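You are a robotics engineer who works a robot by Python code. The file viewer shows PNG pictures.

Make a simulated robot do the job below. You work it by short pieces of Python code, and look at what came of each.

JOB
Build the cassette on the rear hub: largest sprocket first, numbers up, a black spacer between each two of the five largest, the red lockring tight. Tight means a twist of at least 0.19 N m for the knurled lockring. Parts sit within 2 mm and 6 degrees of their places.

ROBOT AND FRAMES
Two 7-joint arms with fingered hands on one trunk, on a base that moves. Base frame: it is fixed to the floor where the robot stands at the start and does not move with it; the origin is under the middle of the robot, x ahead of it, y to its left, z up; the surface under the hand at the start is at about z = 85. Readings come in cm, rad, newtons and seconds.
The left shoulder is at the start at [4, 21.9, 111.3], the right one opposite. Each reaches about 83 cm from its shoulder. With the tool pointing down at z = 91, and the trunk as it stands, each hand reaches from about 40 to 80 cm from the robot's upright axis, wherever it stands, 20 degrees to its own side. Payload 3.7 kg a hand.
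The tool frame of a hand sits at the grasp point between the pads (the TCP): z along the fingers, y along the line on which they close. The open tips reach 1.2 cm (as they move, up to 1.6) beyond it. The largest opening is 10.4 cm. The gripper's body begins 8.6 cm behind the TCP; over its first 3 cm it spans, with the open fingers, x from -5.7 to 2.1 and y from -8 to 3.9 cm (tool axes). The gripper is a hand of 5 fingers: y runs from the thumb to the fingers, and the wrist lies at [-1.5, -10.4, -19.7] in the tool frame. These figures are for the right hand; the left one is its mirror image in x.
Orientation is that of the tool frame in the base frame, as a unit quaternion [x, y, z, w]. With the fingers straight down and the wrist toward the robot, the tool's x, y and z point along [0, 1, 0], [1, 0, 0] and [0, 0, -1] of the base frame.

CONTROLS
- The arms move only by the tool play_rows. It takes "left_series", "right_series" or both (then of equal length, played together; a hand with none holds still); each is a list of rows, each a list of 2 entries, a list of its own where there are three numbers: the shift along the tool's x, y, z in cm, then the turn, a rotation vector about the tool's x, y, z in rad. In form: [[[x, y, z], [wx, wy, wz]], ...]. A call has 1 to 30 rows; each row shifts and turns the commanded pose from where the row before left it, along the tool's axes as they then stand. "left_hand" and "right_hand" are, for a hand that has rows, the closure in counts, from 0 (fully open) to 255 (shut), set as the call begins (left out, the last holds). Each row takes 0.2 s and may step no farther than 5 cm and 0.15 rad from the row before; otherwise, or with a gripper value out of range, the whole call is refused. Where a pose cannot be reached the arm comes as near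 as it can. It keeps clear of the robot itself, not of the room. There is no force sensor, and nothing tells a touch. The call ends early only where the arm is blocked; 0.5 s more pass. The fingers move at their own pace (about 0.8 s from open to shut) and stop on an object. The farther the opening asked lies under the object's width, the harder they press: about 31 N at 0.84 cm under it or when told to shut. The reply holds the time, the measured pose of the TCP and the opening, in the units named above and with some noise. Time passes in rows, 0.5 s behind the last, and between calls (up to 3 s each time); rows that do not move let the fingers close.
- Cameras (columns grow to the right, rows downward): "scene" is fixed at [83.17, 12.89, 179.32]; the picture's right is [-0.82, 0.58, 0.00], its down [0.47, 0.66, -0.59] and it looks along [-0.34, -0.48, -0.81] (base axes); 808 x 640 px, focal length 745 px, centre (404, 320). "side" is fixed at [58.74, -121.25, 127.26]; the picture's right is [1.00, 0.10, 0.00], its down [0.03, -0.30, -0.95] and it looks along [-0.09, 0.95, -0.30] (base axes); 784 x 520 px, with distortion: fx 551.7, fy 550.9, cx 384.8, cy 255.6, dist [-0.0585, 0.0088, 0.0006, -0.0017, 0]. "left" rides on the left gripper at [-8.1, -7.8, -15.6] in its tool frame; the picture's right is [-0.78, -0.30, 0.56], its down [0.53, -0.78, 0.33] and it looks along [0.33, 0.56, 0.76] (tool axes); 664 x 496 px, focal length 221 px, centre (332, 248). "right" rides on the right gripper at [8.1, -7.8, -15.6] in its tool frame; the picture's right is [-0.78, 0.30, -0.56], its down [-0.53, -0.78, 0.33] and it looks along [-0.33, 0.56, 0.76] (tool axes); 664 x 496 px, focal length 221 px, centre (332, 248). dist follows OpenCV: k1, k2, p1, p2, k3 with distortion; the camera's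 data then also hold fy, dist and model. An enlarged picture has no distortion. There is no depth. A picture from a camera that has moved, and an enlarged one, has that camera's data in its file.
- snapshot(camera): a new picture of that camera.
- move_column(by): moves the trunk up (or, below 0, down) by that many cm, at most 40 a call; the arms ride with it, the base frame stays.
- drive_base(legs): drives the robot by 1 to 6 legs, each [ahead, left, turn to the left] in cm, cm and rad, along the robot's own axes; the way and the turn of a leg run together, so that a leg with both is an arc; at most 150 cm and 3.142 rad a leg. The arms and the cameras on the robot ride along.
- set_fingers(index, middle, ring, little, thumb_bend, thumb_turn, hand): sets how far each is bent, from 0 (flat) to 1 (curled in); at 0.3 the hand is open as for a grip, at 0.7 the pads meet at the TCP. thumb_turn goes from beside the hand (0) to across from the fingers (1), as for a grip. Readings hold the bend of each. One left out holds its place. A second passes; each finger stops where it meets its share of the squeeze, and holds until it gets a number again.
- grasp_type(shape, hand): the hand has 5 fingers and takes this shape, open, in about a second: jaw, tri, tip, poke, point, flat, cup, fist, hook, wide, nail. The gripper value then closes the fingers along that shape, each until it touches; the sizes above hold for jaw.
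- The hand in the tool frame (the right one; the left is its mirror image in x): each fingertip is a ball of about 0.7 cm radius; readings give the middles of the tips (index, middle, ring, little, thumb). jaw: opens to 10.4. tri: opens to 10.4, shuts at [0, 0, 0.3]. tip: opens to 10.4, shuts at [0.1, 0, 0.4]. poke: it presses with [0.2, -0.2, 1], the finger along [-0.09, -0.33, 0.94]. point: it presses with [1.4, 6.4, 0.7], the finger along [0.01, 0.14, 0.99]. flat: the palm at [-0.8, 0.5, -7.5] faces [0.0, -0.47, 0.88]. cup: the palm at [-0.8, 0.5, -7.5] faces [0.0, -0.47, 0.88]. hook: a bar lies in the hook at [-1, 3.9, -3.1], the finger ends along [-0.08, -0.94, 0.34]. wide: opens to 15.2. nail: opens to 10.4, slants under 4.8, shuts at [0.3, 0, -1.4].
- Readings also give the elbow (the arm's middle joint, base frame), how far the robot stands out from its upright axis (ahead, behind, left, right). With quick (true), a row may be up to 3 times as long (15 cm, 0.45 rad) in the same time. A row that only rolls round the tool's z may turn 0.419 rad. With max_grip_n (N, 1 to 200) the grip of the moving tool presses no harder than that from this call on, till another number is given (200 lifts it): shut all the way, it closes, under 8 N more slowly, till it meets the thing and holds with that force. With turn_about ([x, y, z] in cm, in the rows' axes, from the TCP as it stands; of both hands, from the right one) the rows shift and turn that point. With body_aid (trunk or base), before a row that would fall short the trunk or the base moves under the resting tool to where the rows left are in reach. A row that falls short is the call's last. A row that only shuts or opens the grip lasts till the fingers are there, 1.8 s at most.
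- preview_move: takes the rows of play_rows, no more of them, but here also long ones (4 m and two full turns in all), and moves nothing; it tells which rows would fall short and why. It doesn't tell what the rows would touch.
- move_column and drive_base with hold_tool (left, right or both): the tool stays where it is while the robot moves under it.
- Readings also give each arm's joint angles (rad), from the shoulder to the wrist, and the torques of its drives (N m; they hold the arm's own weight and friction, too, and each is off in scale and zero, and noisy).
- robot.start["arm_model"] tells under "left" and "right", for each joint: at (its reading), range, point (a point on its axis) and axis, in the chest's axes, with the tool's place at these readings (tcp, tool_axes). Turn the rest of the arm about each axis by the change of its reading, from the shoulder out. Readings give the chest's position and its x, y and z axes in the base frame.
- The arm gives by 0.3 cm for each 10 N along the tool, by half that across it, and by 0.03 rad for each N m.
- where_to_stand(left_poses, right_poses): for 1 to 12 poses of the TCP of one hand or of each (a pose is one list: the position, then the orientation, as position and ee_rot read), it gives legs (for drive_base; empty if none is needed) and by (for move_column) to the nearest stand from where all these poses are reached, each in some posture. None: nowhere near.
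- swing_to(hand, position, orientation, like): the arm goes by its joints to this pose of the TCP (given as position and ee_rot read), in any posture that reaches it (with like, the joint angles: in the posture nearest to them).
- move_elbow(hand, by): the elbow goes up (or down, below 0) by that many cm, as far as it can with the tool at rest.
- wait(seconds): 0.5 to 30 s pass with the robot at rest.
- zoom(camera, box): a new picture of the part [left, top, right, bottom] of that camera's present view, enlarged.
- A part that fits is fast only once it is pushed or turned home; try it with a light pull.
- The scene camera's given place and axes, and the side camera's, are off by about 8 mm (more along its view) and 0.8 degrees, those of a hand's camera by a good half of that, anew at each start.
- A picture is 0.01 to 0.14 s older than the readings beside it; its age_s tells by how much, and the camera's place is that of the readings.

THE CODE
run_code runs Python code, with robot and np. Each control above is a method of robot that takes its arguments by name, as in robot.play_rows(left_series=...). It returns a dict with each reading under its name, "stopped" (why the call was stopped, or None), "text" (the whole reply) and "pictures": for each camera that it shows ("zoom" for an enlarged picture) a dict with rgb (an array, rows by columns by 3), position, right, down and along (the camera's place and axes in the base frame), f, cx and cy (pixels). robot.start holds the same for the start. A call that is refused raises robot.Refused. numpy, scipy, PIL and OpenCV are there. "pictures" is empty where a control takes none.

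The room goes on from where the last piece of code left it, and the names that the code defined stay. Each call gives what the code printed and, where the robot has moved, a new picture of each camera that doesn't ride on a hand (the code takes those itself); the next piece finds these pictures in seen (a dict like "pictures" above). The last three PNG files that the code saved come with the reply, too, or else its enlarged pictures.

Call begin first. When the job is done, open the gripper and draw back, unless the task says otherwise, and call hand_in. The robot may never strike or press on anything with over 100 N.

Request:
begin()

```text
The code runs in /workdir/runs/start0.
clock: 0.0
left_position: [42.56, -2.71, 123.69]
left_ee_rot: [0.707, 0.708, 0.0, -0.001]
left_width: 10.36
left_shape: jaw
left_bend: [0.3, 0.3, 0.3, 0.3, 0.3, 0.97]
left_fingertips: [[-0.69, 5.77, 0.27], [1.09, 5.89, 0.42], [2.79, 5.96, 0.03], [4.35, 5.71, -1.83], [-0.01, -5.93, 0.21]]
left_joint angles: [2.149, 0.143, -1.182, 1.445, 1.45, -1.937, 1.269]
left_joint torques: [12.57, 2.47, 4.57, -1.65, -0.71, 0.35, -0.05]
left_elbow: [30.05, 24.78, 129.12]
right_position: [31.41, -34.61, 118.78]
right_ee_rot: [0.707, 0.707, 0.0, -0.001]
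right_width: 10.35
right_shape: jaw
right_bend: [0.3, 0.3, 0.3, 0.3, 0.3, 0.97]
right_fingertips: [[0.57, 5.76, 0.32], [-1.15, 5.88, 0.4], [-2.77, 5.94, 0.02], [-4.31, 5.66, -1.92], [-0.02, -5.97, 0.21]]
right_joint angles: [1.962, 1.321, -0.857, 2.054, 1.74, -2.012, 0.747]
right_joint torques: [6.3, -3.79, 3.39, -2.43, -0.46, 0.54, 0.05]
right_elbow: [12.07, -52.29, 115.63]
trunk travel left (down, up): [-35.0, 12.1]
robot x, y, heading: [0.02, -0.33, 0.001]
stands out: [50.2, 37.4, 31.4, 59.7]
chest position: [0.09, -0.08, 111.2]
chest axes: [[1.0, 0.0, -0.0011], [0.0, 1.0, 0.0019], [0.0011, -0.0019, 1.0]]
at 0 s; pictures: scene, side
```

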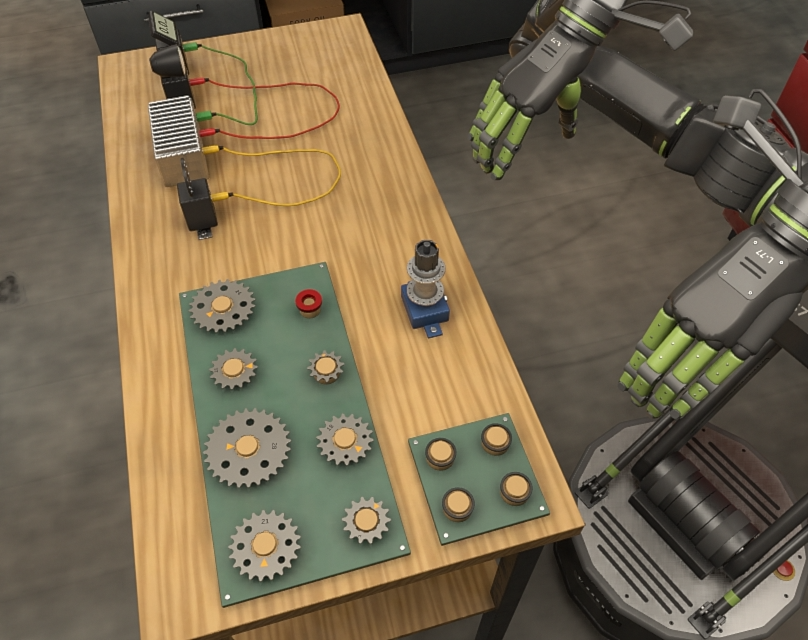

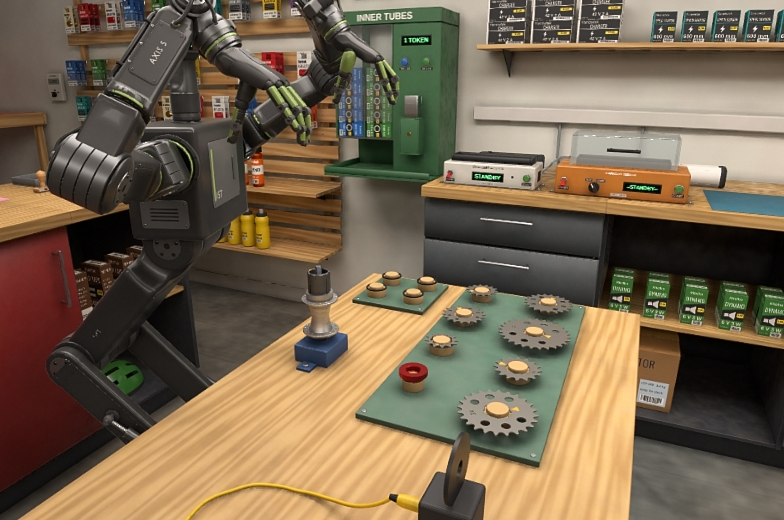

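```python
from PIL import Image
import json
def save(p,name):
    Image.fromarray(np.asarray(p['rgb']).astype(np.uint8)).save(name)
print(robot.start.keys())
print(robot.start['arm_model'])
r=robot.zoom(camera='scene',box=[370,220,490,345]); save(r['pictures']['zoom'],'a.png'); print({k:v for k,v in r['pictures']['zoom'].items() if k!='rgb'}, r['pictures']['zoom']['rgb'].shape)
r=robot.zoom(camera='side',box=[270,250,370,380]); save(r['pictures']['zoom'],'b.png')
r=robot.zoom(camera='scene',box=[170,250,420,610]); save(r['pictures']['zoom'],'c.png')
```

```text
dict_keys(['stopped', 'text', 'clock', 'left_position', 'left_ee_rot', 'left_width', 'left_shape', 'left_bend', 'left_fingertips', 'left_joint angles', 'left_joint torques', 'left_elbow', 'right_position', 'right_ee_rot', 'right_width', 'right_shape', 'right_bend', 'right_fingertips', 'right_joint angles', 'right_joint torques', 'right_elbow', 'trunk travel left (down, up)', 'robot x, y, heading', 'stands out', 'chest position', 'chest axes', 'pictures', 'arm_model'])
{'left': {'at': [2.14815, 0.14329, -1.18159, 1.44461, 1.44967, -1.93662, 1.26798], 'range': [[-1.15192, 2.96706], [-0.40143, 2.56563], [-2.56563, 2.56563], [0.03491, 2.51327], [-2.86234, 2.86234], [-2.00713, 2.00713], [-3.00197, 3.00197]], 'point': [[3.88, 15.27, 0.03], [3.88, 22.12, 0.02], [11.77, 23.49, 5.17], [29.98, 24.85, 17.96], [31.72, 17.03, 23.21], [31.89, -0.68, 32.31], [35.2, -0.69, 27.92]], 'axis': [[0.0, -1.0, 0.0019], [-0.5467, 0.0016, 0.8373], [-0.8287, -0.1437, -0.5409], [0.5512, -0.377, -0.7443], [-0.0082, 0.8896, -0.4567], [-0.7616, -0.3015, -0.5736], [-0.6022, 0.0022, 0.7984]], 'slides': [False, False, False, False, False, False, False], 'tcp': [42.34, -2.24, 12.59], 'tool_axes': [[-0.0015, 1.0, -0.0038], [1.0, 0.0015, 0.0004], [0.0004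, -0.0038, -1.0]]}, 'right': {'at': [1.96123, 1.32121, -0.85661, 2.05443, 1.74062, -2.01202, 0.7477], 'range': [[-1.15192, 2.96706], [-0.40143, 2.56563], [-2.56563, 2.56563], [0.03491, 2.51327], [-2.86234, 2.86234], [-2.00713, 2.00713], [-3.00197, 3.00197]], 'point': [[3.88, -14.85, 0.09], [3.88, -21.7, 0.1], [6.06, -30.92, 1.02], [11.98, -52.06, 4.92], [15.33, -47.82, 12.83], [20.74, -35.53, 27.53], [24.05, -35.54, 23.14]], 'axis': [[0.0, -1.0, 0.0019], [0.3816, -0.0017, -0.9243], [0.2283, -0.9688, 0.0961], [-0.875, -0.1609, 0.4565], [0.2717, 0.6172, 0.7384], [0.5428, -0.7319, 0.4121], [0.6026, -0.0024, -0.798]], 'slides': [False, False, False, False, False, False, False], 'tcp': [31.2, -34.09, 7.81], 'tool_axes': [[-0.0002, 1.0, -0.0032], [1.0, 0.0002, 0.001], [0.001, -0.0032, -1.0]]}}
{'position': array([ 83.17,  12.89, 179.32]), 'right': array([-0.8176,  0.5758,  0.    ]), 'down': array([ 0.4667,  0.6628, -0.5856]), 'along': array([-0.3372, -0.4788, -0.8106]), 'f': 3816.1, 'cx': 270.9, 'cy': 512.0, 'age_s': 0.114} (640, 808, 3)
at 0 s; pictures: a.png, b.png, c.png
```

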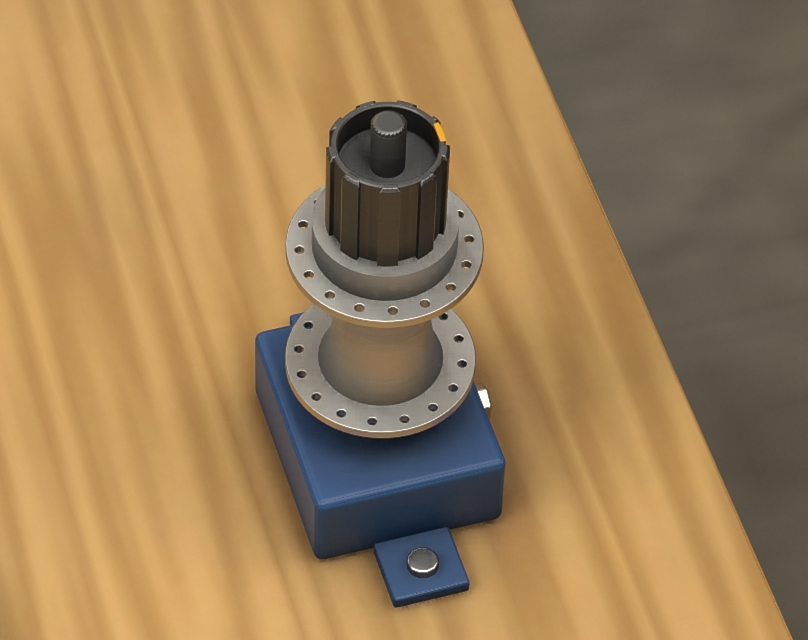

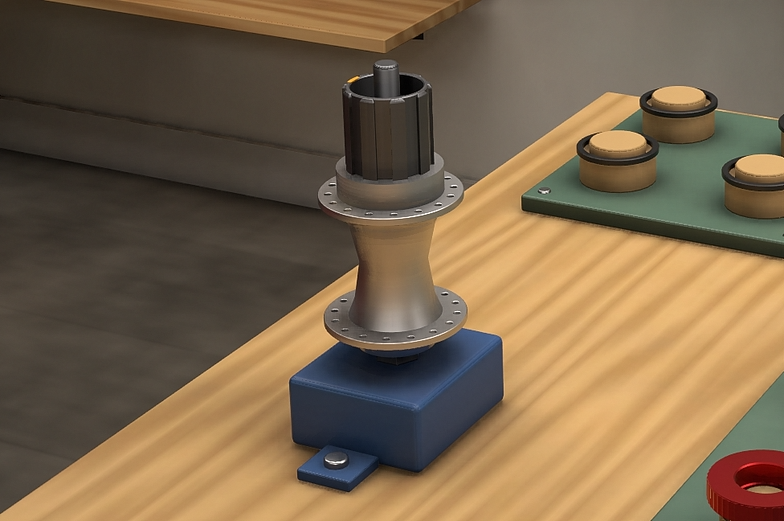

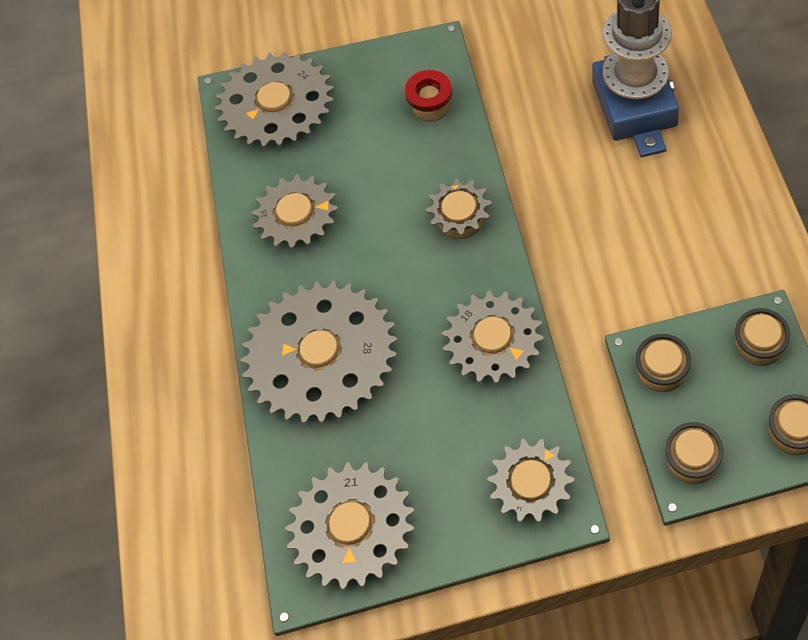

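```python
def Z(cam,box,name=None):
    r=robot.zoom(camera=cam,box=box); p=r['pictures']['zoom']
    if name: save(p,name)
    return p
p=Z('scene',[195,400,300,490],'a.png')
p=Z('scene',[280,280,380,395],'b.png')
p=Z('side',[385,320,480,400],'c.png')
```

```text
at 0 s; pictures: a.png, b.png, c.png
```

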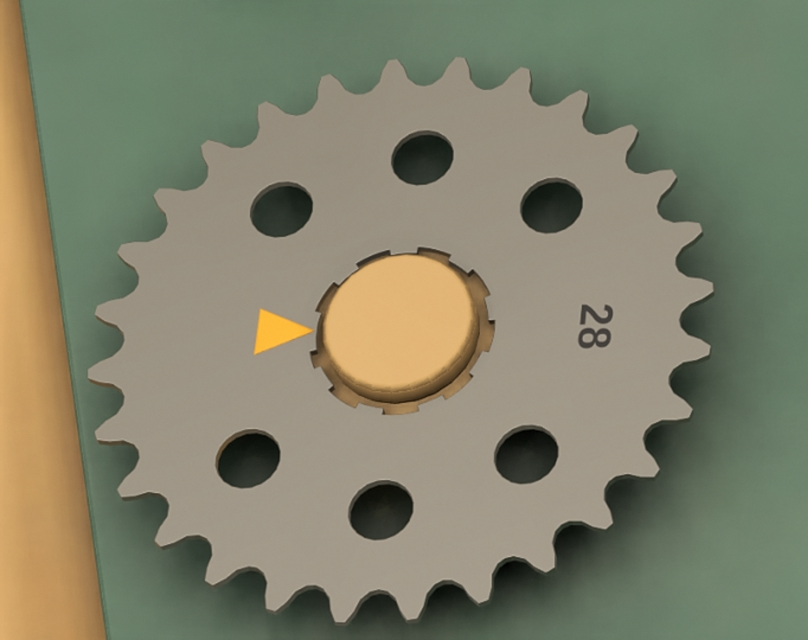

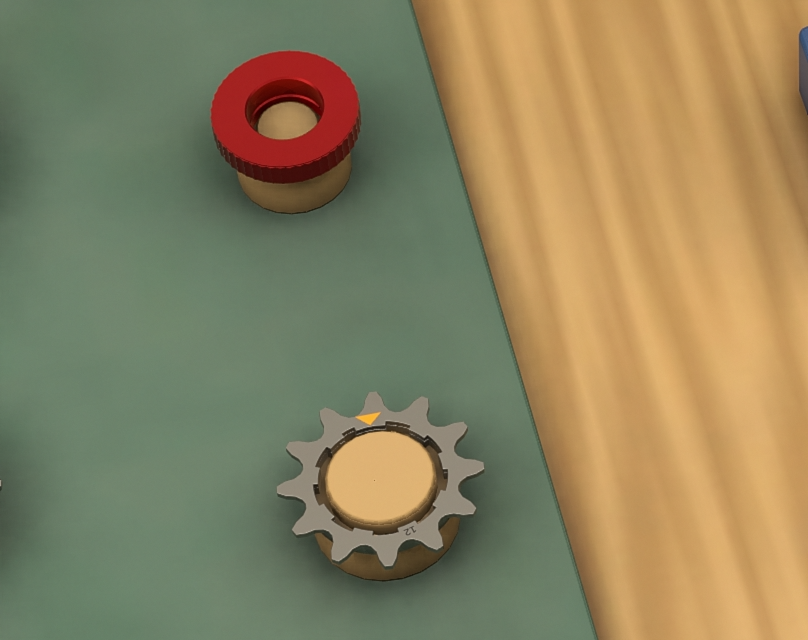

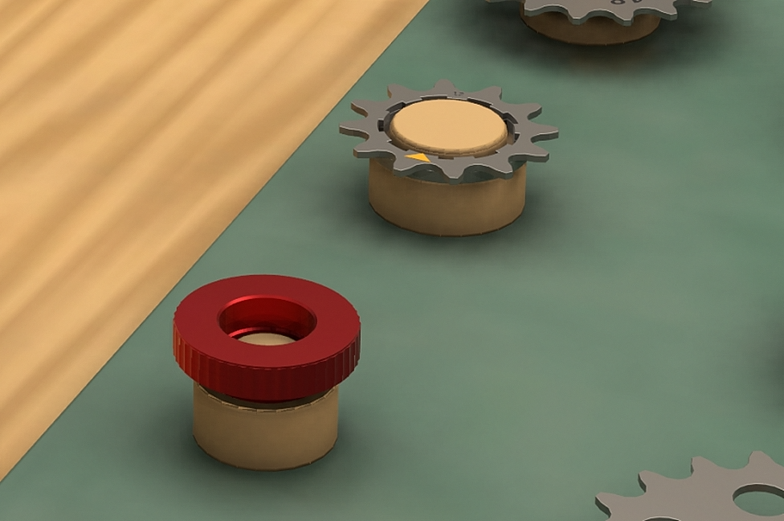

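```python
import cv2
from scipy.spatial.transform import Rotation as Rot
from scipy.optimize import least_squares
np.set_printoptions(precision=3,suppress=True,linewidth=160)
S0=robot.start['pictures']
for k,v in S0.items(): print(k,{a:b for a,b in v.items() if a!='rgb'})
def ray(p,uv):
    u,v=uv
    fx=p['f']; fy=p.get('fy',fx)
    x=(u-p['cx'])/fx; y=(v-p['cy'])/fy
    if 'dist' in p and p['dist'] is not None:
        q=cv2.undistortPoints(np.array([[[u,v]]],float),np.array([[fx,0,p['cx']],[0,fy,p['cy']],[0,0,1]]),np.array(p['dist'],float))
        x,y=q[0,0]
    d=np.array(p['right'])*x+np.array(p['down'])*y+np.array(p['along'])
    return np.array(p['position'],float),d/np.linalg.norm(d)
def tri(rays):
    A=np.zeros((3,3));b=np.zeros(3)
    for o,d in rays:
        M=np.eye(3)-np.outer(d,d);A+=M;b+=M@o
    X=np.linalg.solve(A,b)
    return X,[np.linalg.norm(np.cross(X-o,d)) for o,d in rays]
def onz(p,uv,z):
    o,d=ray(p,uv);return o+d*(z-o[2])/d[2]
pts={'hubtop':((426.5,244),(319,266.5)),'lock':((309,300),(413,370)),'12':((325.5,365.5),(441.5,339)),'18':((344.5,438),(464,312)),'14':((366,519),(481.5,289)),
'24':((222,303),(497.5,408)),'16':((233,367),(517,367)),'28':((246,445),(535,330)),'21':((264,542),(548,299)),
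'sA':((440.5,451),(377,285)),'sB':((496,436),(391,274)),'sC':((458,502),(414,291)),'sD':((515.5,486),(427,279))}
for k,(a,b) in pts.items():
    print(k,tri([ray(S0['scene'],a),ray(S0['side'],b)]))
```

```text
scene {'position': array([ 83.17,  12.89, 179.32]), 'right': array([-0.818,  0.576,  0.   ]), 'down': array([ 0.467,  0.663, -0.586]), 'along': array([-0.337, -0.479, -0.811]), 'f': 745.3, 'cx': 404.0, 'cy': 320.0, 'age_s': 0.114}
right {'position': array([ 23.64, -26.35, 134.45]), 'right': array([ 0.296, -0.777,  0.556]), 'down': array([-0.778, -0.534, -0.332]), 'along': array([ 0.555, -0.334, -0.762]), 'f': 221.0, 'cx': 332.0, 'cy': 248.0, 'age_s': 0.121}
left {'position': array([ 34.89, -10.86, 139.31]), 'right': array([-0.295, -0.777, -0.556]), 'down': array([-0.778,  0.533, -0.331]), 'along': array([ 0.554,  0.335, -0.762]), 'f': 221.0, 'cx': 332.0, 'cy': 248.0, 'age_s': 0.095}
side {'position': array([  58.74, -121.25,  127.26]), 'right': array([0.995, 0.099, 0.   ]), 'down': array([ 0.03 , -0.303, -0.952]), 'along': array([-0.094,  0.948, -0.305]), 'f': 551.7, 'cx': 384.8, 'cy': 255.6, 'fy': 550.9, 'dist': array([-0.059,  0.009,  0.001, -0.002,  0.   ]), 'model': 'radial', 'age_s': 0.102}
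hubtop (array([ 40.455, -42.747, 100.129]), [np.float64(0.41252356587439354), np.float64(0.4125235658743973)])
lock (array([ 55.497, -52.294,  88.373]), [np.float64(0.4005209848271683), np.float64(0.40052098482715615)])
12 (array([ 59.501, -41.048,  87.83 ]), [np.float64(0.3832801856118398), np.float64(0.38328018561181865)])
18 (array([ 63.484, -29.692,  87.74 ]), [np.float64(0.3861749033420595), np.float64(0.38617490334207144)])
14 (array([ 67.363, -18.444,  87.925]), [np.float64(0.3440929188545347), np.float64(0.3440929188545084)])
24 (array([ 66.576, -60.004,  87.799]), [np.float64(0.4202806869965631), np.float64(0.42028068699658955)])
16 (array([ 70.502, -48.771,  87.577]), [np.float64(0.34603722108777557), np.float64(0.3460372210877852)])
28 (array([ 74.933, -36.469,  87.854]), [np.float64(0.3854402053796544), np.float64(0.38544020537964174)])
21 (array([ 79.403, -23.236,  88.163]), [np.float64(0.36906158092792624), np.float64(0.3690615809279101)])
sA (array([ 50.269, -20.881,  87.89 ]), [np.float64(3.1931017794833774), np.float64(3.193101779483384)])
sB (array([ 48.471, -17.062,  90.363]), [np.float64(1.2583776703014327), np.float64(1.2583776703014404)])
sC (array([ 54.72 , -14.295,  85.153]), [np.float64(0.5345114895060831), np.float64(0.5345114895060998)])
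sD (array([ 53.026, -10.889,  88.278]), [np.float64(4.004574036259648), np.float64(4.004574036259655)])
at 0 s; pictures: none, as the robot has not moved
```

```python
import time
AM=robot.start['arm_model']
def fk(q,side='right',full=False):
    m=AM[side]; R=np.eye(3); t=np.zeros(3); P=[];A=[]
    for i in range(7):
        p=np.array(m['point'][i]);a=np.array(m['axis'][i]);a=a/np.linalg.norm(a)
        P.append(R@p+t);A.append(R@a)
        Ri=Rot.from_rotvec(a*(q[i]-m['at'][i])).as_matrix()
        t=t+R@(p-Ri@p);R=R@Ri
    pos=R@np.array(m['tcp'])+t; Rt=R@np.array(m['tool_axes']).T
    return (pos,Rt,np.array(P),np.array(A)) if full else (pos,Rt)
r=robot.snapshot(camera='right'); save(r['pictures']['right'],'a.png'); print(r['text'])
r=robot.snapshot(camera='left'); save(r['pictures']['left'],'b.png')
L=[]
for i in range(6):
    r=robot.zoom(camera='scene',box=[400,420,560,550]); L.append(r.get('right_position',[0,0,0])+r.get('right_ee_rot',[]))
print(r.keys()); print(np.array(L))
save(r['pictures']['zoom'],'c.png')
```

```text
taken
dict_keys(['stopped', 'text', '4.92 times; it has an f, cx and cy of its own', 'pictures'])
[[0 0 0]
 [0 0 0]
 [0 0 0]
 [0 0 0]
 [0 0 0]
 [0 0 0]]
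at 0 s; pictures: a.png, b.png, c.png
```

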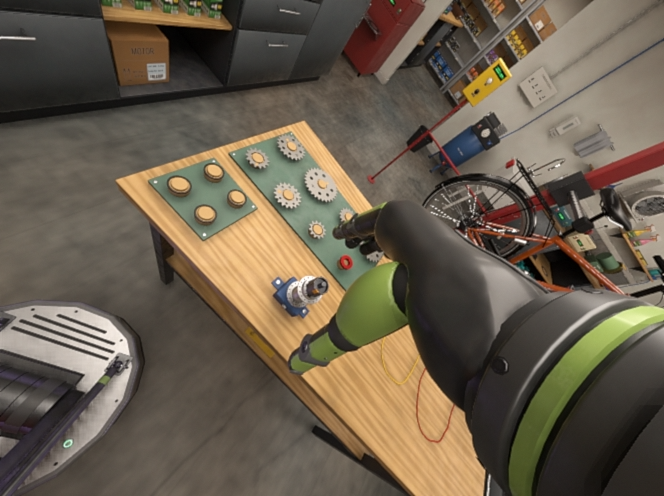

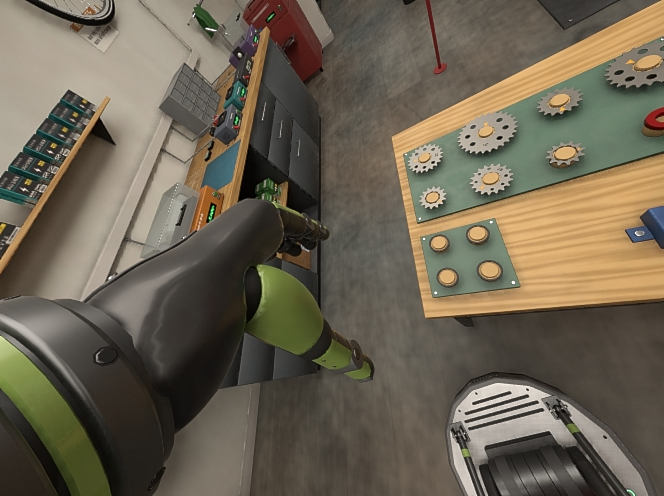

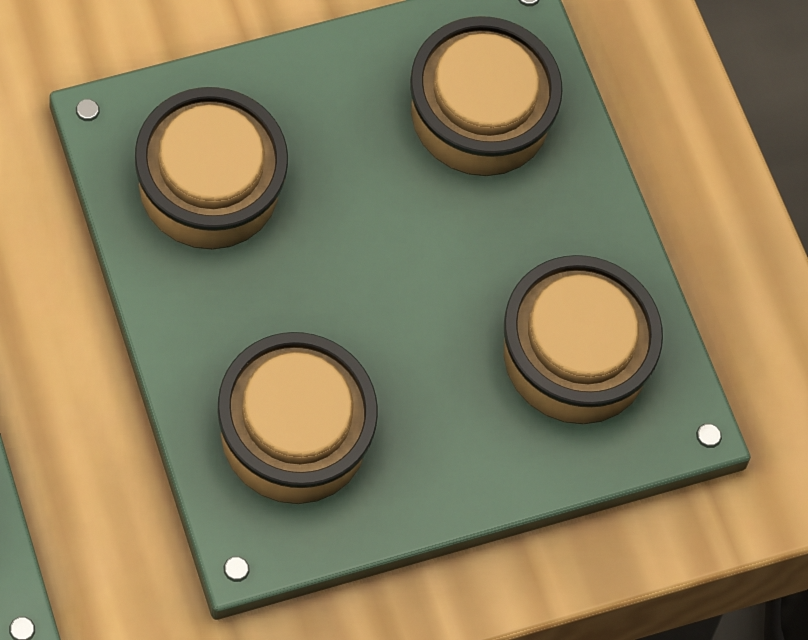

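```python
R0=np.array([[0,1,0],[1,0,0],[0,0,-1.]]).T
def Ryaw(deg): return Rot.from_euler('z',deg,degrees=True).as_matrix()@R0
def ik(pos,R,q0,side='right',iters=80,margin=0.03):
    lo,hi=np.array(AM[side]['range']).T; lo=lo+margin;hi=hi-margin
    q=np.clip(np.array(q0,float),lo,hi)
    for it in range(iters):
        p,Rt,P,A=fk(q,side,True)
        e=np.r_[(pos-p)/30,Rot.from_matrix(R@Rt.T).as_rotvec()]
        if np.linalg.norm(e)<1e-3: return q,True
        J=np.vstack([np.cross(A,p-P).T/30,A.T])
        free=np.ones(7,bool)
        for _ in range(3):
            Jf=J*free
            dq=Jf.T@np.linalg.solve(Jf@Jf.T+1e-3*np.eye(6),e)
            bad=((q<=lo+1e-6)&(dq<0))|((q>=hi-1e-6)&(dq>0))
            if not bad.any():break
            free&=~bad
        n=np.abs(dq).max()
        if n>0.3:dq*=0.3/n
        q=np.clip(q+dq,lo,hi)
    return q,False
def yawrange(P,chest=(0,0,111.2),head=0,side='right'):
    Rc=Rot.from_euler('z',head,degrees=True).as_matrix()
    p=Rc.T@(np.array(P)-np.array(chest))
    y0=np.degrees(np.arctan2(p[1]-(-22 if side=='right' else 22),p[0]-4))
    y0=round(y0/10)*10
    q,ok=ik(p,Ryaw(y0),AM[side]['at'],side,200)
    if not ok: return None
    out=[]
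    for s in(-1,1):
        qq=q.copy();y=y0
        while abs(y-y0)<200:
            q2,ok=ik(p,Ryaw(y+s*10),qq,side,40)
            if not ok:break
            qq=q2;y+=s*10
        out.append(y+head)
    return out
PL={'hub':(40.5,-42.7,100),'hubhi':(40.5,-42.7,105),'lock':(55.5,-52.3,88),'12':(59.5,-41,88),'18':(63.5,-29.7,88),'14':(67.4,-18.4,88),'24':(66.6,-60,88),'16':(70.5,-48.8,88),'28':(74.9,-36.5,88),'21':(79.4,-23.2,88),'sA':(54,-20,88),'sD':(51,-10,88)}
t=time.time()
for ch,hd in [((0,0,111.2),0),((0,0,122),0),((10,-8,115),-15),((10,-8,122),-15)]:
    print(ch,hd,{k:yawrange(v,ch,hd) for k,v in PL.items()})
print(time.time()-t)
for uv in [(360,14),(583,527),(98,56),(143,640)]: print(onz(S0['scene'],uv,85))
```

```text
(0, 0, 111.2) 0 {'hub': [-150, 150], 'hubhi': [-120, 130], 'lock': [-120, 50], '12': [-120, 60], '18': [-100, 70], '14': [-70, 60], '24': None, '16': None, '28': None, '21': None, 'sA': [-150, 170], 'sD': [-130, 200]}
(0, 0, 122) 0 {'hub': [-140, 170], 'hubhi': [-140, 170], 'lock': [-120, 40], '12': [-110, 60], '18': [-90, 60], '14': [-60, 50], '24': None, '16': None, '28': None, '21': None, 'sA': [-150, 140], 'sD': [-120, 190]}
(10, -8, 115) -15 {'hub': [-125, 175], 'hubhi': [-135, 175], 'lock': [-165, 105], '12': [-155, 115], '18': [-115, 105], '14': [-75, 85], '24': [-85, 15], '16': [-85, 35], '28': [-55, 35], '21': None, 'sA': [-125, 215], 'sD': [-95, 205]}
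(10, -8, 122) -15 {'hub': [-105, 175], 'hubhi': [-125, 175], 'lock': [-155, 85], '12': [-145, 105], '18': [-115, 95], '14': [-65, 75], '24': [-85, 5], '16': [-75, 25], '28': [-45, 25], '21': None, 'sA': [-115, 205], 'sD': [-105, 185]}
5.903919458389282
[   3.676 -116.955   85.   ]
[44.023 -2.269 85.   ]
[  57.082 -135.663   85.   ]
[ 96.447 -22.267  85.   ]
at 0 s; pictures: none, as the robot has not moved
```

```python
U=np.array([0.943,-0.332]);V=np.array([0.332,0.943])
for u,v,hd in [(7,0,0),(7,0,15),(7,-5,15),(7,0,30),(7,-6,30),(7,-10,40)]:
    xy=u*U+v*V
    print((u,v,hd),xy,{k:yawrange(p,(xy[0],xy[1],114),hd) for k,p in PL.items() if k in('hub','hubhi','24','28','21','16','18','12','sD')})
p=Z('scene',[420,380,808,640],'a.png')
p=Z('right',[0,150,330,496],'b.png')
p=Z('side',[0,100,400,520],'c.png')
```

```text
(7, 0, 0) [ 6.601 -2.324] {'hub': [-130, 170], 'hubhi': [-110, 150], '12': [-170, 110], '18': [-140, 110], '24': [-90, 10], '16': [-90, 30], '28': [-70, 30], '21': [-40, 20], 'sD': [-90, 220]}
(7, 0, 15) [ 6.601 -2.324] {'hub': None, 'hubhi': [-155, 165], '12': [-155, 175], '18': [-145, 185], '24': [-115, 25], '16': [-115, 45], '28': [-105, 55], '21': [-75, 55], 'sD': [-75, 215]}
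(7, -5, 15) [ 4.941 -7.039] {'hub': None, 'hubhi': None, '12': [-145, 175], '18': [-145, 185], '24': [-115, 35], '16': [-115, 55], '28': [-95, 65], '21': [-65, 55], 'sD': [-75, 225]}
(7, 0, 30) [ 6.601 -2.324] {'hub': None, 'hubhi': None, '12': [-140, 170], '18': [-120, 190], '24': [-130, 20], '16': [-140, 60], '28': [-130, 80], '21': [-100, 80], 'sD': None}
(7, -6, 30) [ 4.609 -7.982] {'hub': None, 'hubhi': None, '12': [-130, 180], '18': [-120, 190], '24': [-130, 40], '16': [-130, 70], '28': [-120, 80], '21': [-90, 70], 'sD': [-60, 230]}
(7, -10, 40) [  3.281 -11.754] {'hub': None, 'hubhi': None, '12': [-170, 180], '18': [-110, 200], '24': [-140, 50], '16': [-140, 80], '28': [-130, 90], '21': [-90, 80], 'sD': [-60, 230]}
at 0 s; pictures: a.png, b.png, c.png
```

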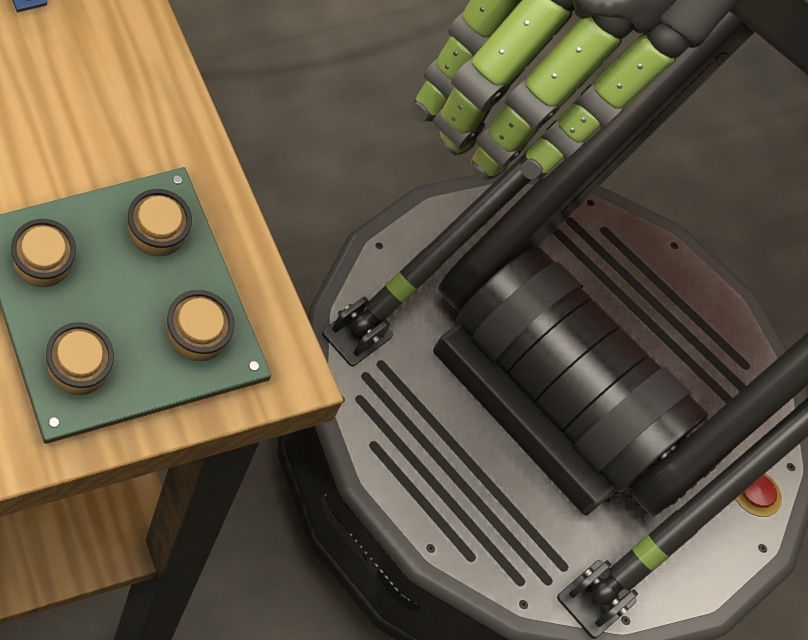

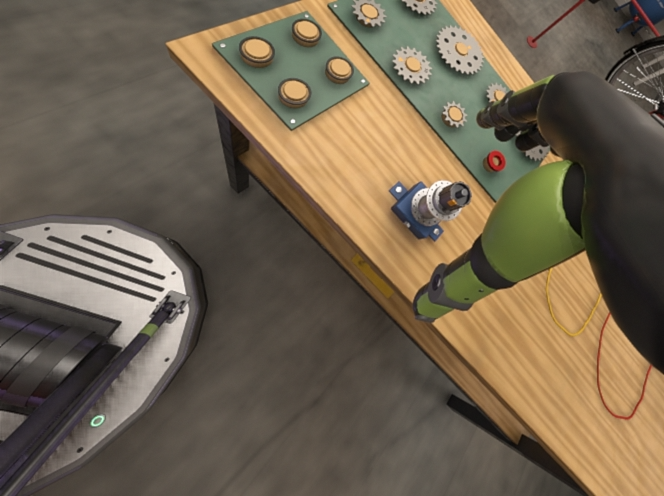

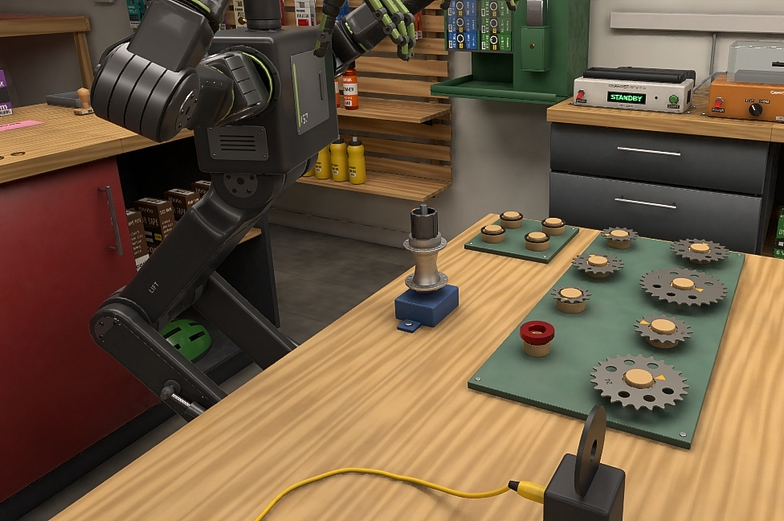

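```python
r=robot.drive_base(legs=[[7.2,-2.3,0.11]]); print(r['text'])
r=robot.move_column(by=6); print(r['text'])
L=[]
for i in range(8):
    r=robot.wait(seconds=0.5); L.append(list(r['right_position'])+list(r['right_ee_rot'])+list(r['right_joint angles']))
L=np.array(L); print(L); print(L.std(0)*1000)
```

```text
clock: 1.7
left_position: [50.04, -0.01, 123.66]
left_ee_rot: [0.666, 0.746, -0.001, -0.002]
left_width: 10.4
left_shape: jaw
left_bend: [0.3, 0.3, 0.3, 0.3, 0.3, 0.97]
left_fingertips: [[-0.69, 5.77, 0.27], [1.09, 5.89, 0.42], [2.79, 5.96, 0.03], [4.35, 5.71, -1.83], [-0.01, -5.93, 0.21]]
left_joint angles: [2.149, 0.143, -1.182, 1.445, 1.452, -1.939, 1.269]
left_joint torques: [13.01, 2.69, 4.58, -1.51, -0.7, 0.2, 0.02]
left_elbow: [34.85, 25.91, 129.43]
right_position: [42.58, -32.71, 118.74]
right_ee_rot: [0.667, 0.745, -0.002, -0.001]
right_width: 10.39
right_shape: jaw
right_bend: [0.3, 0.3, 0.3, 0.3, 0.3, 0.97]
right_fingertips: [[0.57, 5.76, 0.32], [-1.15, 5.88, 0.4], [-2.77, 5.94, 0.02], [-4.31, 5.66, -1.92], [-0.02, -5.97, 0.21]]
right_joint angles: [1.962, 1.319, -0.857, 2.054, 1.742, -2.014, 0.749]
right_joint torques: [6.43, -3.39, 3.51, -2.24, -0.41, 0.45, 0.08]
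right_elbow: [25.4, -52.69, 115.86]
trunk travel left (down, up): [-35.0, 12.1]
robot x, y, heading: [7.78, -1.83, 0.11]
stands out: [50.3, 37.4, 31.4, 59.7]
chest position: [7.8, -2.14, 111.27]
chest axes: [[0.9939, 0.1106, -0.0019], [-0.1106, 0.9939, 0.002], [0.0021, -0.0018, 1.0]]
clock: 3.0
left_position: [50.0, 0.23, 129.63]
left_ee_rot: [0.666, 0.746, -0.001, -0.002]
left_width: 10.4
left_shape: jaw
left_bend: [0.3, 0.3, 0.3, 0.3, 0.3, 0.97]
left_fingertips: [[-0.69, 5.77, 0.27], [1.09, 5.89, 0.42], [2.79, 5.96, 0.03], [4.35, 5.71, -1.83], [-0.01, -5.93, 0.21]]
left_joint angles: [2.147, 0.141, -1.178, 1.443, 1.449, -1.941, 1.267]
left_joint torques: [13.03, 1.65, 4.59, -2.19, -0.66, 0.19, -0.05]
left_elbow: [34.69, 25.89, 135.02]
right_position: [42.5, -32.77, 124.71]
right_ee_rot: [0.667, 0.745, -0.001, -0.002]
right_width: 10.39
right_shape: jaw
right_bend: [0.3, 0.3, 0.3, 0.3, 0.3, 0.97]
right_fingertips: [[0.57, 5.76, 0.32], [-1.15, 5.88, 0.4], [-2.77, 5.94, 0.02], [-4.31, 5.66, -1.92], [-0.02, -5.97, 0.21]]
right_joint angles: [1.963, 1.321, -0.857, 2.053, 1.744, -2.014, 0.749]
right_joint torques: [6.39, -4.13, 3.38, -2.72, -0.45, 0.45, 0.09]
right_elbow: [25.29, -52.47, 122.11]
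trunk travel left (down, up): [-41.0, 6.1]
robot x, y, heading: [7.76, -1.82, 0.109]
stands out: [50.2, 33.8, 31.3, 59.8]
chest position: [7.52, -2.12, 117.18]
chest axes: [[0.9939, 0.1105, -0.0014], [-0.1105, 0.9939, 0.002], [0.0016, -0.0018, 1.0]]
[[ 42.51  -32.74  124.76    0.666   0.746   0.     -0.002   1.965   1.321  -0.857   2.053   1.744  -2.014   0.749]
 [ 42.51  -32.74  124.76    0.666   0.746   0.     -0.002   1.965   1.319  -0.857   2.053   1.744  -2.014   0.749]
 [ 42.51  -32.74  124.76    0.666   0.746   0.     -0.002   1.965   1.319  -0.857   2.053   1.744  -2.014   0.749]
 [ 42.51  -32.74  124.76    0.666   0.746   0.     -0.002   1.965   1.319  -0.857   2.053   1.744  -2.014   0.749]
 [ 42.51  -32.74  124.76    0.666   0.746   0.     -0.002   1.965   1.319  -0.857   2.053   1.744  -2.014   0.749]
 [ 42.51  -32.74  124.76    0.666   0.746   0.     -0.002   1.965   1.319  -0.857   2.053   1.744  -2.014   0.749]
 [ 42.51  -32.74  124.76    0.666   0.746   0.     -0.002   1.965   1.319  -0.857   2.053   1.744  -2.014   0.749]
 [ 42.51  -32.74  124.76    0.666   0.746   0.     -0.002   1.965   1.319  -0.857   2.053   1.744  -2.014   0.749]]
[0.    0.    0.    0.    0.    0.    0.    0.    0.661 0.    0.    0.    0.    0.   ]
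at 7 s; pictures: scene, side
```

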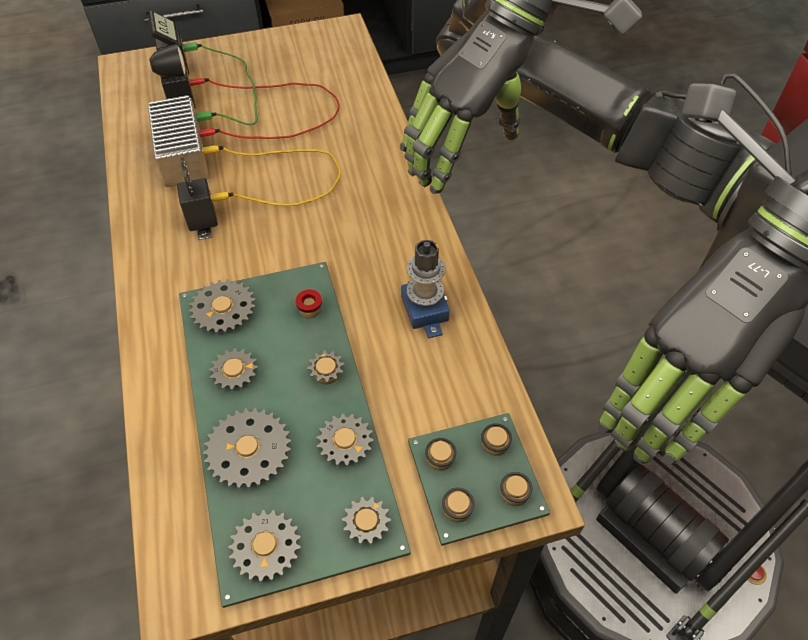

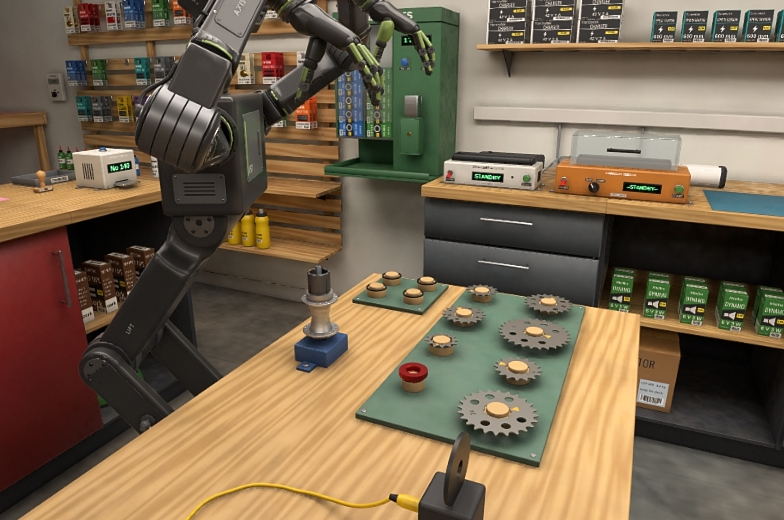

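```python
ST={'r':r}
CMD={}
def meas(side='right'):
    r=ST['r']; return np.array(r[side+'_position'],float),Rot.from_quat(r[side+'_ee_rot']).as_matrix()
def yawof(R): return np.degrees(np.arctan2(R[1,1],R[0,1]))
def mkrows(p0,Ra,p1,Rb,step=2.5,astep=0.1,nmin=1,ease=True):
    rv=Rot.from_matrix(Ra.T@Rb).as_rotvec()
    n=max(nmin,int(np.ceil(np.linalg.norm(p1-p0)/step)),int(np.ceil(np.linalg.norm(rv)/astep)))
    s=np.linspace(0,1,n+1)
    if ease and n>=3:
        w=np.r_[0.5,np.ones(n-1),0.5]; s=np.r_[0,np.cumsum(w)]/w.sum()
    rows=[];Rc=Ra
    for i in range(len(s)-1):
        ds=s[i+1]-s[i]
        rows.append([(Rc.T@((p1-p0)*ds)).tolist(),(rv*ds).tolist()])
        Rc=Rc@Rot.from_rotvec(rv*ds).as_matrix()
    return rows
def play(rows,side='right',hand=None,**kw):
    for i in range(0,len(rows),30):
        a={side+'_series':rows[i:i+30]}
        if hand is not None and i==0:a[side+'_hand']=hand
        a.update(kw)
        r=robot.play_rows(**a); ST['r']=r
        if r['stopped']:
            print('STOPPED',r['stopped']);break
    return r
def rep(side='right',tag=''):
    p,R=meas(side); r=ST['r']
    print(tag,side,'p',p,'yaw %.2f'%yawof(R),'z',R[:,2],'w',r[side+'_width'],'q',np.array(r[side+'_joint angles']))
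def go(p,R,side='right',step=2.5,astep=0.1,hand=None,quiet=False,**kw):
    p0,Ra=meas(side); p=np.array(p,float)
    r=play(mkrows(p0,Ra,p,R,step,astep),side,hand,**kw)
    p1,R1=meas(side)
    if not quiet: print('go',side,p,'err',p1-p,np.degrees(Rot.from_matrix(R1@R.T).as_rotvec()),'q',np.array(r[side+'_joint angles']))
    return r
r=go([46,28,118],Ryaw(20),'left'); print(r['text'])
r=go([58,-42,108],Ryaw(-15)); print(r['text'])
r=robot.snapshot(camera='right'); save(r['pictures']['right'],'a.png'); print({k:v for k,v in r['pictures']['right'].items() if k!='rgb'})
```

```text
go left [ 46.  28. 118.] err [-0.05 -0.19  0.  ] [-0.131 -0.188 -0.05 ] q [ 2.157  1.063 -1.499  2.105  1.494 -1.728  1.227]
clock: 11.0
left_position: [45.95, 27.81, 118.0]
left_ee_rot: [0.574, 0.819, 0.0, 0.002]
left_width: 10.4
left_shape: jaw
left_bend: [0.3, 0.3, 0.3, 0.3, 0.3, 0.97]
left_fingertips: [[-0.69, 5.77, 0.27], [1.09, 5.89, 0.42], [2.79, 5.96, 0.03], [4.35, 5.71, -1.83], [-0.01, -5.93, 0.21]]
left_joint angles: [2.157, 1.063, -1.499, 2.105, 1.494, -1.728, 1.227]
left_joint torques: [9.73, -3.4, 5.34, -2.07, -0.72, 0.32, 0.02]
left_elbow: [20.36, 48.69, 126.87]
right_position: [42.54, -32.74, 124.81]
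right_ee_rot: [0.666, 0.746, 0.0, -0.002]
right_width: 10.39
right_shape: jaw
right_bend: [0.3, 0.3, 0.3, 0.3, 0.3, 0.97]
right_fingertips: [[0.57, 5.76, 0.32], [-1.15, 5.88, 0.4], [-2.77, 5.94, 0.02], [-4.31, 5.66, -1.92], [-0.02, -5.97, 0.21]]
right_joint angles: [1.958, 1.328, -0.859, 2.056, 1.742, -2.005, 0.744]
right_joint torques: [5.91, -3.92, 3.26, -2.39, -0.48, 0.52, 0.0]
right_elbow: [24.89, -52.49, 122.0]
left joints allow a turn about the tool's z of: [2.967, -2.094]
trunk travel left (down, up): [-41.0, 6.1]
robot x, y, heading: [7.76, -1.82, 0.109]
stands out: [48.9, 33.7, 55.2, 59.6]
chest position: [7.45, -1.92, 117.52]
chest axes: [[0.9939, 0.1105, -0.0009], [-0.1105, 0.9939, 0.0004], [0.0009, -0.0003, 1.0]]
go right [ 58. -42. 108.] err [-0.13 -0.14  0.23] [-0.391  0.133  0.046] q [ 1.494  1.445 -1.129  1.881  1.213 -1.463  0.764]
clock: 14.2
left_position: [45.98, 27.89, 117.88]
left_ee_rot: [0.574, 0.819, 0.0, 0.002]
left_width: 10.4
left_shape: jaw
left_bend: [0.3, 0.3, 0.3, 0.3, 0.3, 0.97]
left_fingertips: [[-0.69, 5.77, 0.27], [1.09, 5.89, 0.42], [2.79, 5.96, 0.03], [4.35, 5.71, -1.83], [-0.01, -5.93, 0.21]]
left_joint angles: [2.157, 1.063, -1.499, 2.103, 1.494, -1.728, 1.225]
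left_joint torques: [9.39, -3.65, 5.21, -1.79, -0.67, 0.27, 0.06]
left_elbow: [20.36, 48.69, 126.87]
right_position: [57.87, -42.14, 108.23]
right_ee_rot: [0.793, 0.609, -0.003, 0.002]
right_width: 10.39
right_shape: jaw
right_bend: [0.3, 0.3, 0.3, 0.3, 0.3, 0.97]
right_fingertips: [[0.57, 5.76, 0.32], [-1.15, 5.88, 0.4], [-2.77, 5.94, 0.02], [-4.31, 5.66, -1.92], [-0.02, -5.97, 0.21]]
right_joint angles: [1.494, 1.445, -1.129, 1.881, 1.213, -1.463, 0.764]
right_joint torques: [8.6, 1.05, 6.47, 0.2, -0.46, 0.45, 0.08]
right_elbow: [22.87, -53.72, 117.77]
right joints allow a turn about the tool's z of: [2.269, -2.094]
trunk travel left (down, up): [-41.0, 6.1]
robot x, y, heading: [7.76, -1.82, 0.109]
stands out: [52.8, 33.6, 55.2, 59.7]
chest position: [7.5, -1.95, 117.52]
chest axes: [[0.9939, 0.1105, -0.0013], [-0.1105, 0.9939, 0.0007], [0.0014, -0.0006, 1.0]]
{'position': array([ 52.5 , -32.3 , 123.77]), 'right': array([ 0.088, -0.825,  0.559]), 'down': array([-0.889, -0.319, -0.329]), 'along': array([ 0.45 , -0.468, -0.761]), 'f': 221.0, 'cx': 332.0, 'cy': 248.0, 'age_s': 0.117}
at 14 s; pictures: scene, side, a.png
```

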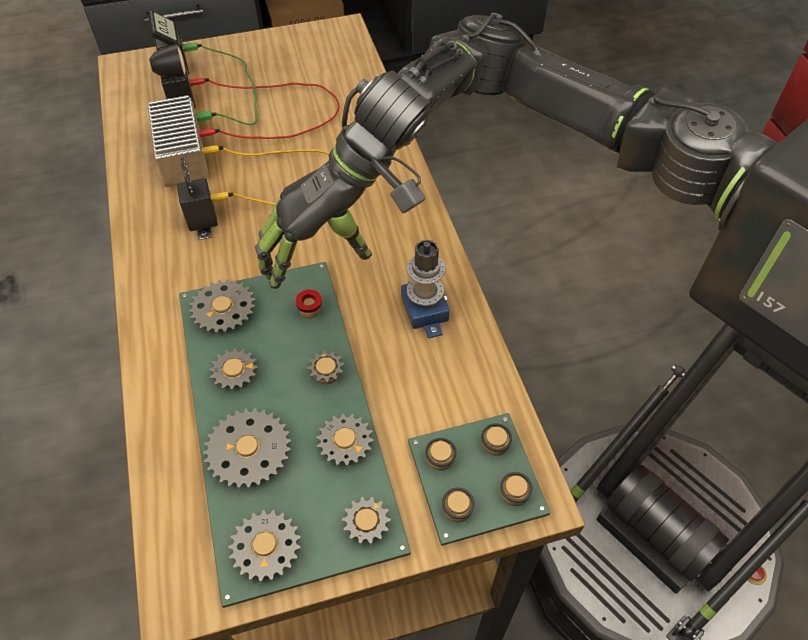

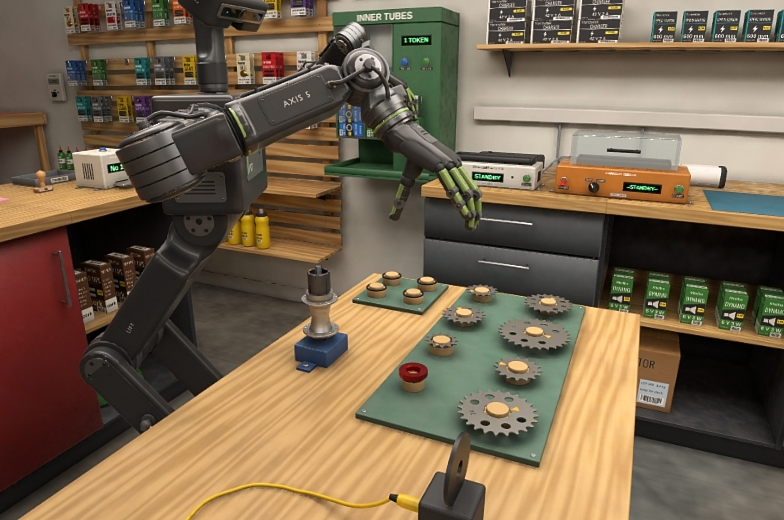

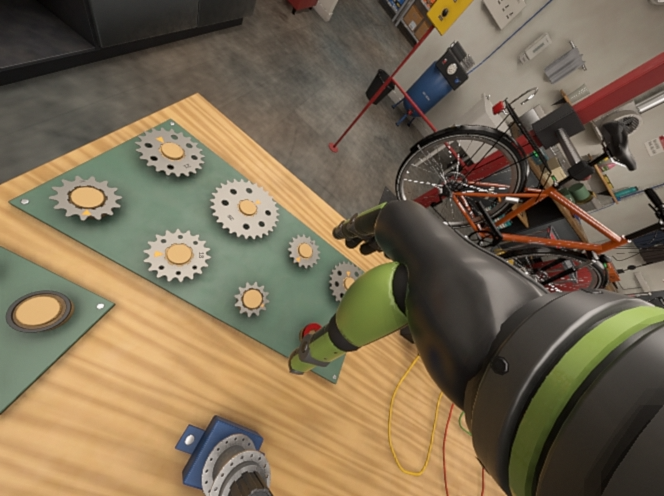

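```python
def camR(p):
    M=np.array([p['right'],p['down'],p['along']],float).T
    u,s,vt=np.linalg.svd(M);return u@vt
def proj0(p,X):
    Xc=(np.atleast_2d(X)-np.array(p['position']))@camR(p)
    x=Xc[:,0]/Xc[:,2];y=Xc[:,1]/Xc[:,2]
    return np.c_[x*p['f']+p['cx'],y*p.get('fy',p['f'])+p['cy']],Xc[:,2]
SZ={'scene':(808,640),'side':(784,520),'right':(664,496),'left':(664,496)}
def zoomat(cam,uv,mag=6):
    W,H=SZ[cam];w=W/mag;h=H/mag
    l=float(np.clip(uv[0]-w/2,0,W-w));t=float(np.clip(uv[1]-h/2,0,H-h))
    p=Z(cam,[round(l),round(t),round(l+w),round(t+h)]);p['cam']=cam
    return p
def montage(ims,name,cols=4,size=None):
    ims=[np.asarray(i).astype(np.uint8) for i in ims]
    if size: ims=[cv2.resize(i,(size,int(size*i.shape[0]/i.shape[1])),interpolation=cv2.INTER_AREA if size<i.shape[1] else cv2.INTER_CUBIC) for i in ims]
    h=max(i.shape[0] for i in ims);w=max(i.shape[1] for i in ims)
    rows=(len(ims)+cols-1)//cols
    M=np.zeros((rows*h,min(cols,len(ims))*w,3),np.uint8)
    for k,i in enumerate(ims): M[(k//cols)*h:(k//cols)*h+i.shape[0],(k%cols)*w:(k%cols)*w+i.shape[1]]=i
    Image.fromarray(M).save(name)
def crop(im,uv,s):
    im=np.asarray(im);u,v=int(round(uv[0])),int(round(uv[1]))
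    P=cv2.copyMakeBorder(im,2*s,2*s,2*s,2*s,cv2.BORDER_CONSTANT)
    u=int(np.clip(u,-s,im.shape[1]+s));v=int(np.clip(v,-s,im.shape[0]+s))
    return P[v+s:v+3*s,u+s:u+3*s].copy()
TR={k:onz(S0['scene'],uv,87.5) for k,uv in {'24':(211,315),'16':(249,366),'28':(229,446),'21':(264,563),'12':(323,355),'18':(359,449),'14':(376,506)}.items()}
FIX={'scene':{},'side':{}};ims=[]
for cam in FIX:
    for k,X in TR.items():
        uv,_=proj0(S0[cam],X);p=zoomat(cam,uv[0]);FIX[cam][k]=p
        ims.append(crop(p['rgb'],proj0(p,X)[0][0],100))
full=robot.snapshot(camera='right')['pictures']['right']
for k,X in TR.items():
    uv,_=proj0(full,X);p=zoomat('right',uv[0]); ims.append(crop(p['rgb'],proj0(p,X)[0][0],100))
print({k:v for k,v in p.items() if k!='rgb'})
montage(ims,'a.png',7)
```

```text
{'position': array([ 52.5 , -32.3 , 123.77]), 'right': array([ 0.088, -0.825,  0.559]), 'down': array([-0.889, -0.319, -0.329]), 'along': array([ 0.45 , -0.468, -0.761]), 'f': 1320.5, 'cx': 1790.1, 'cy': 406.4, 'age_s': 0.117, 'cam': 'right'}
at 14 s; pictures: a.png
```

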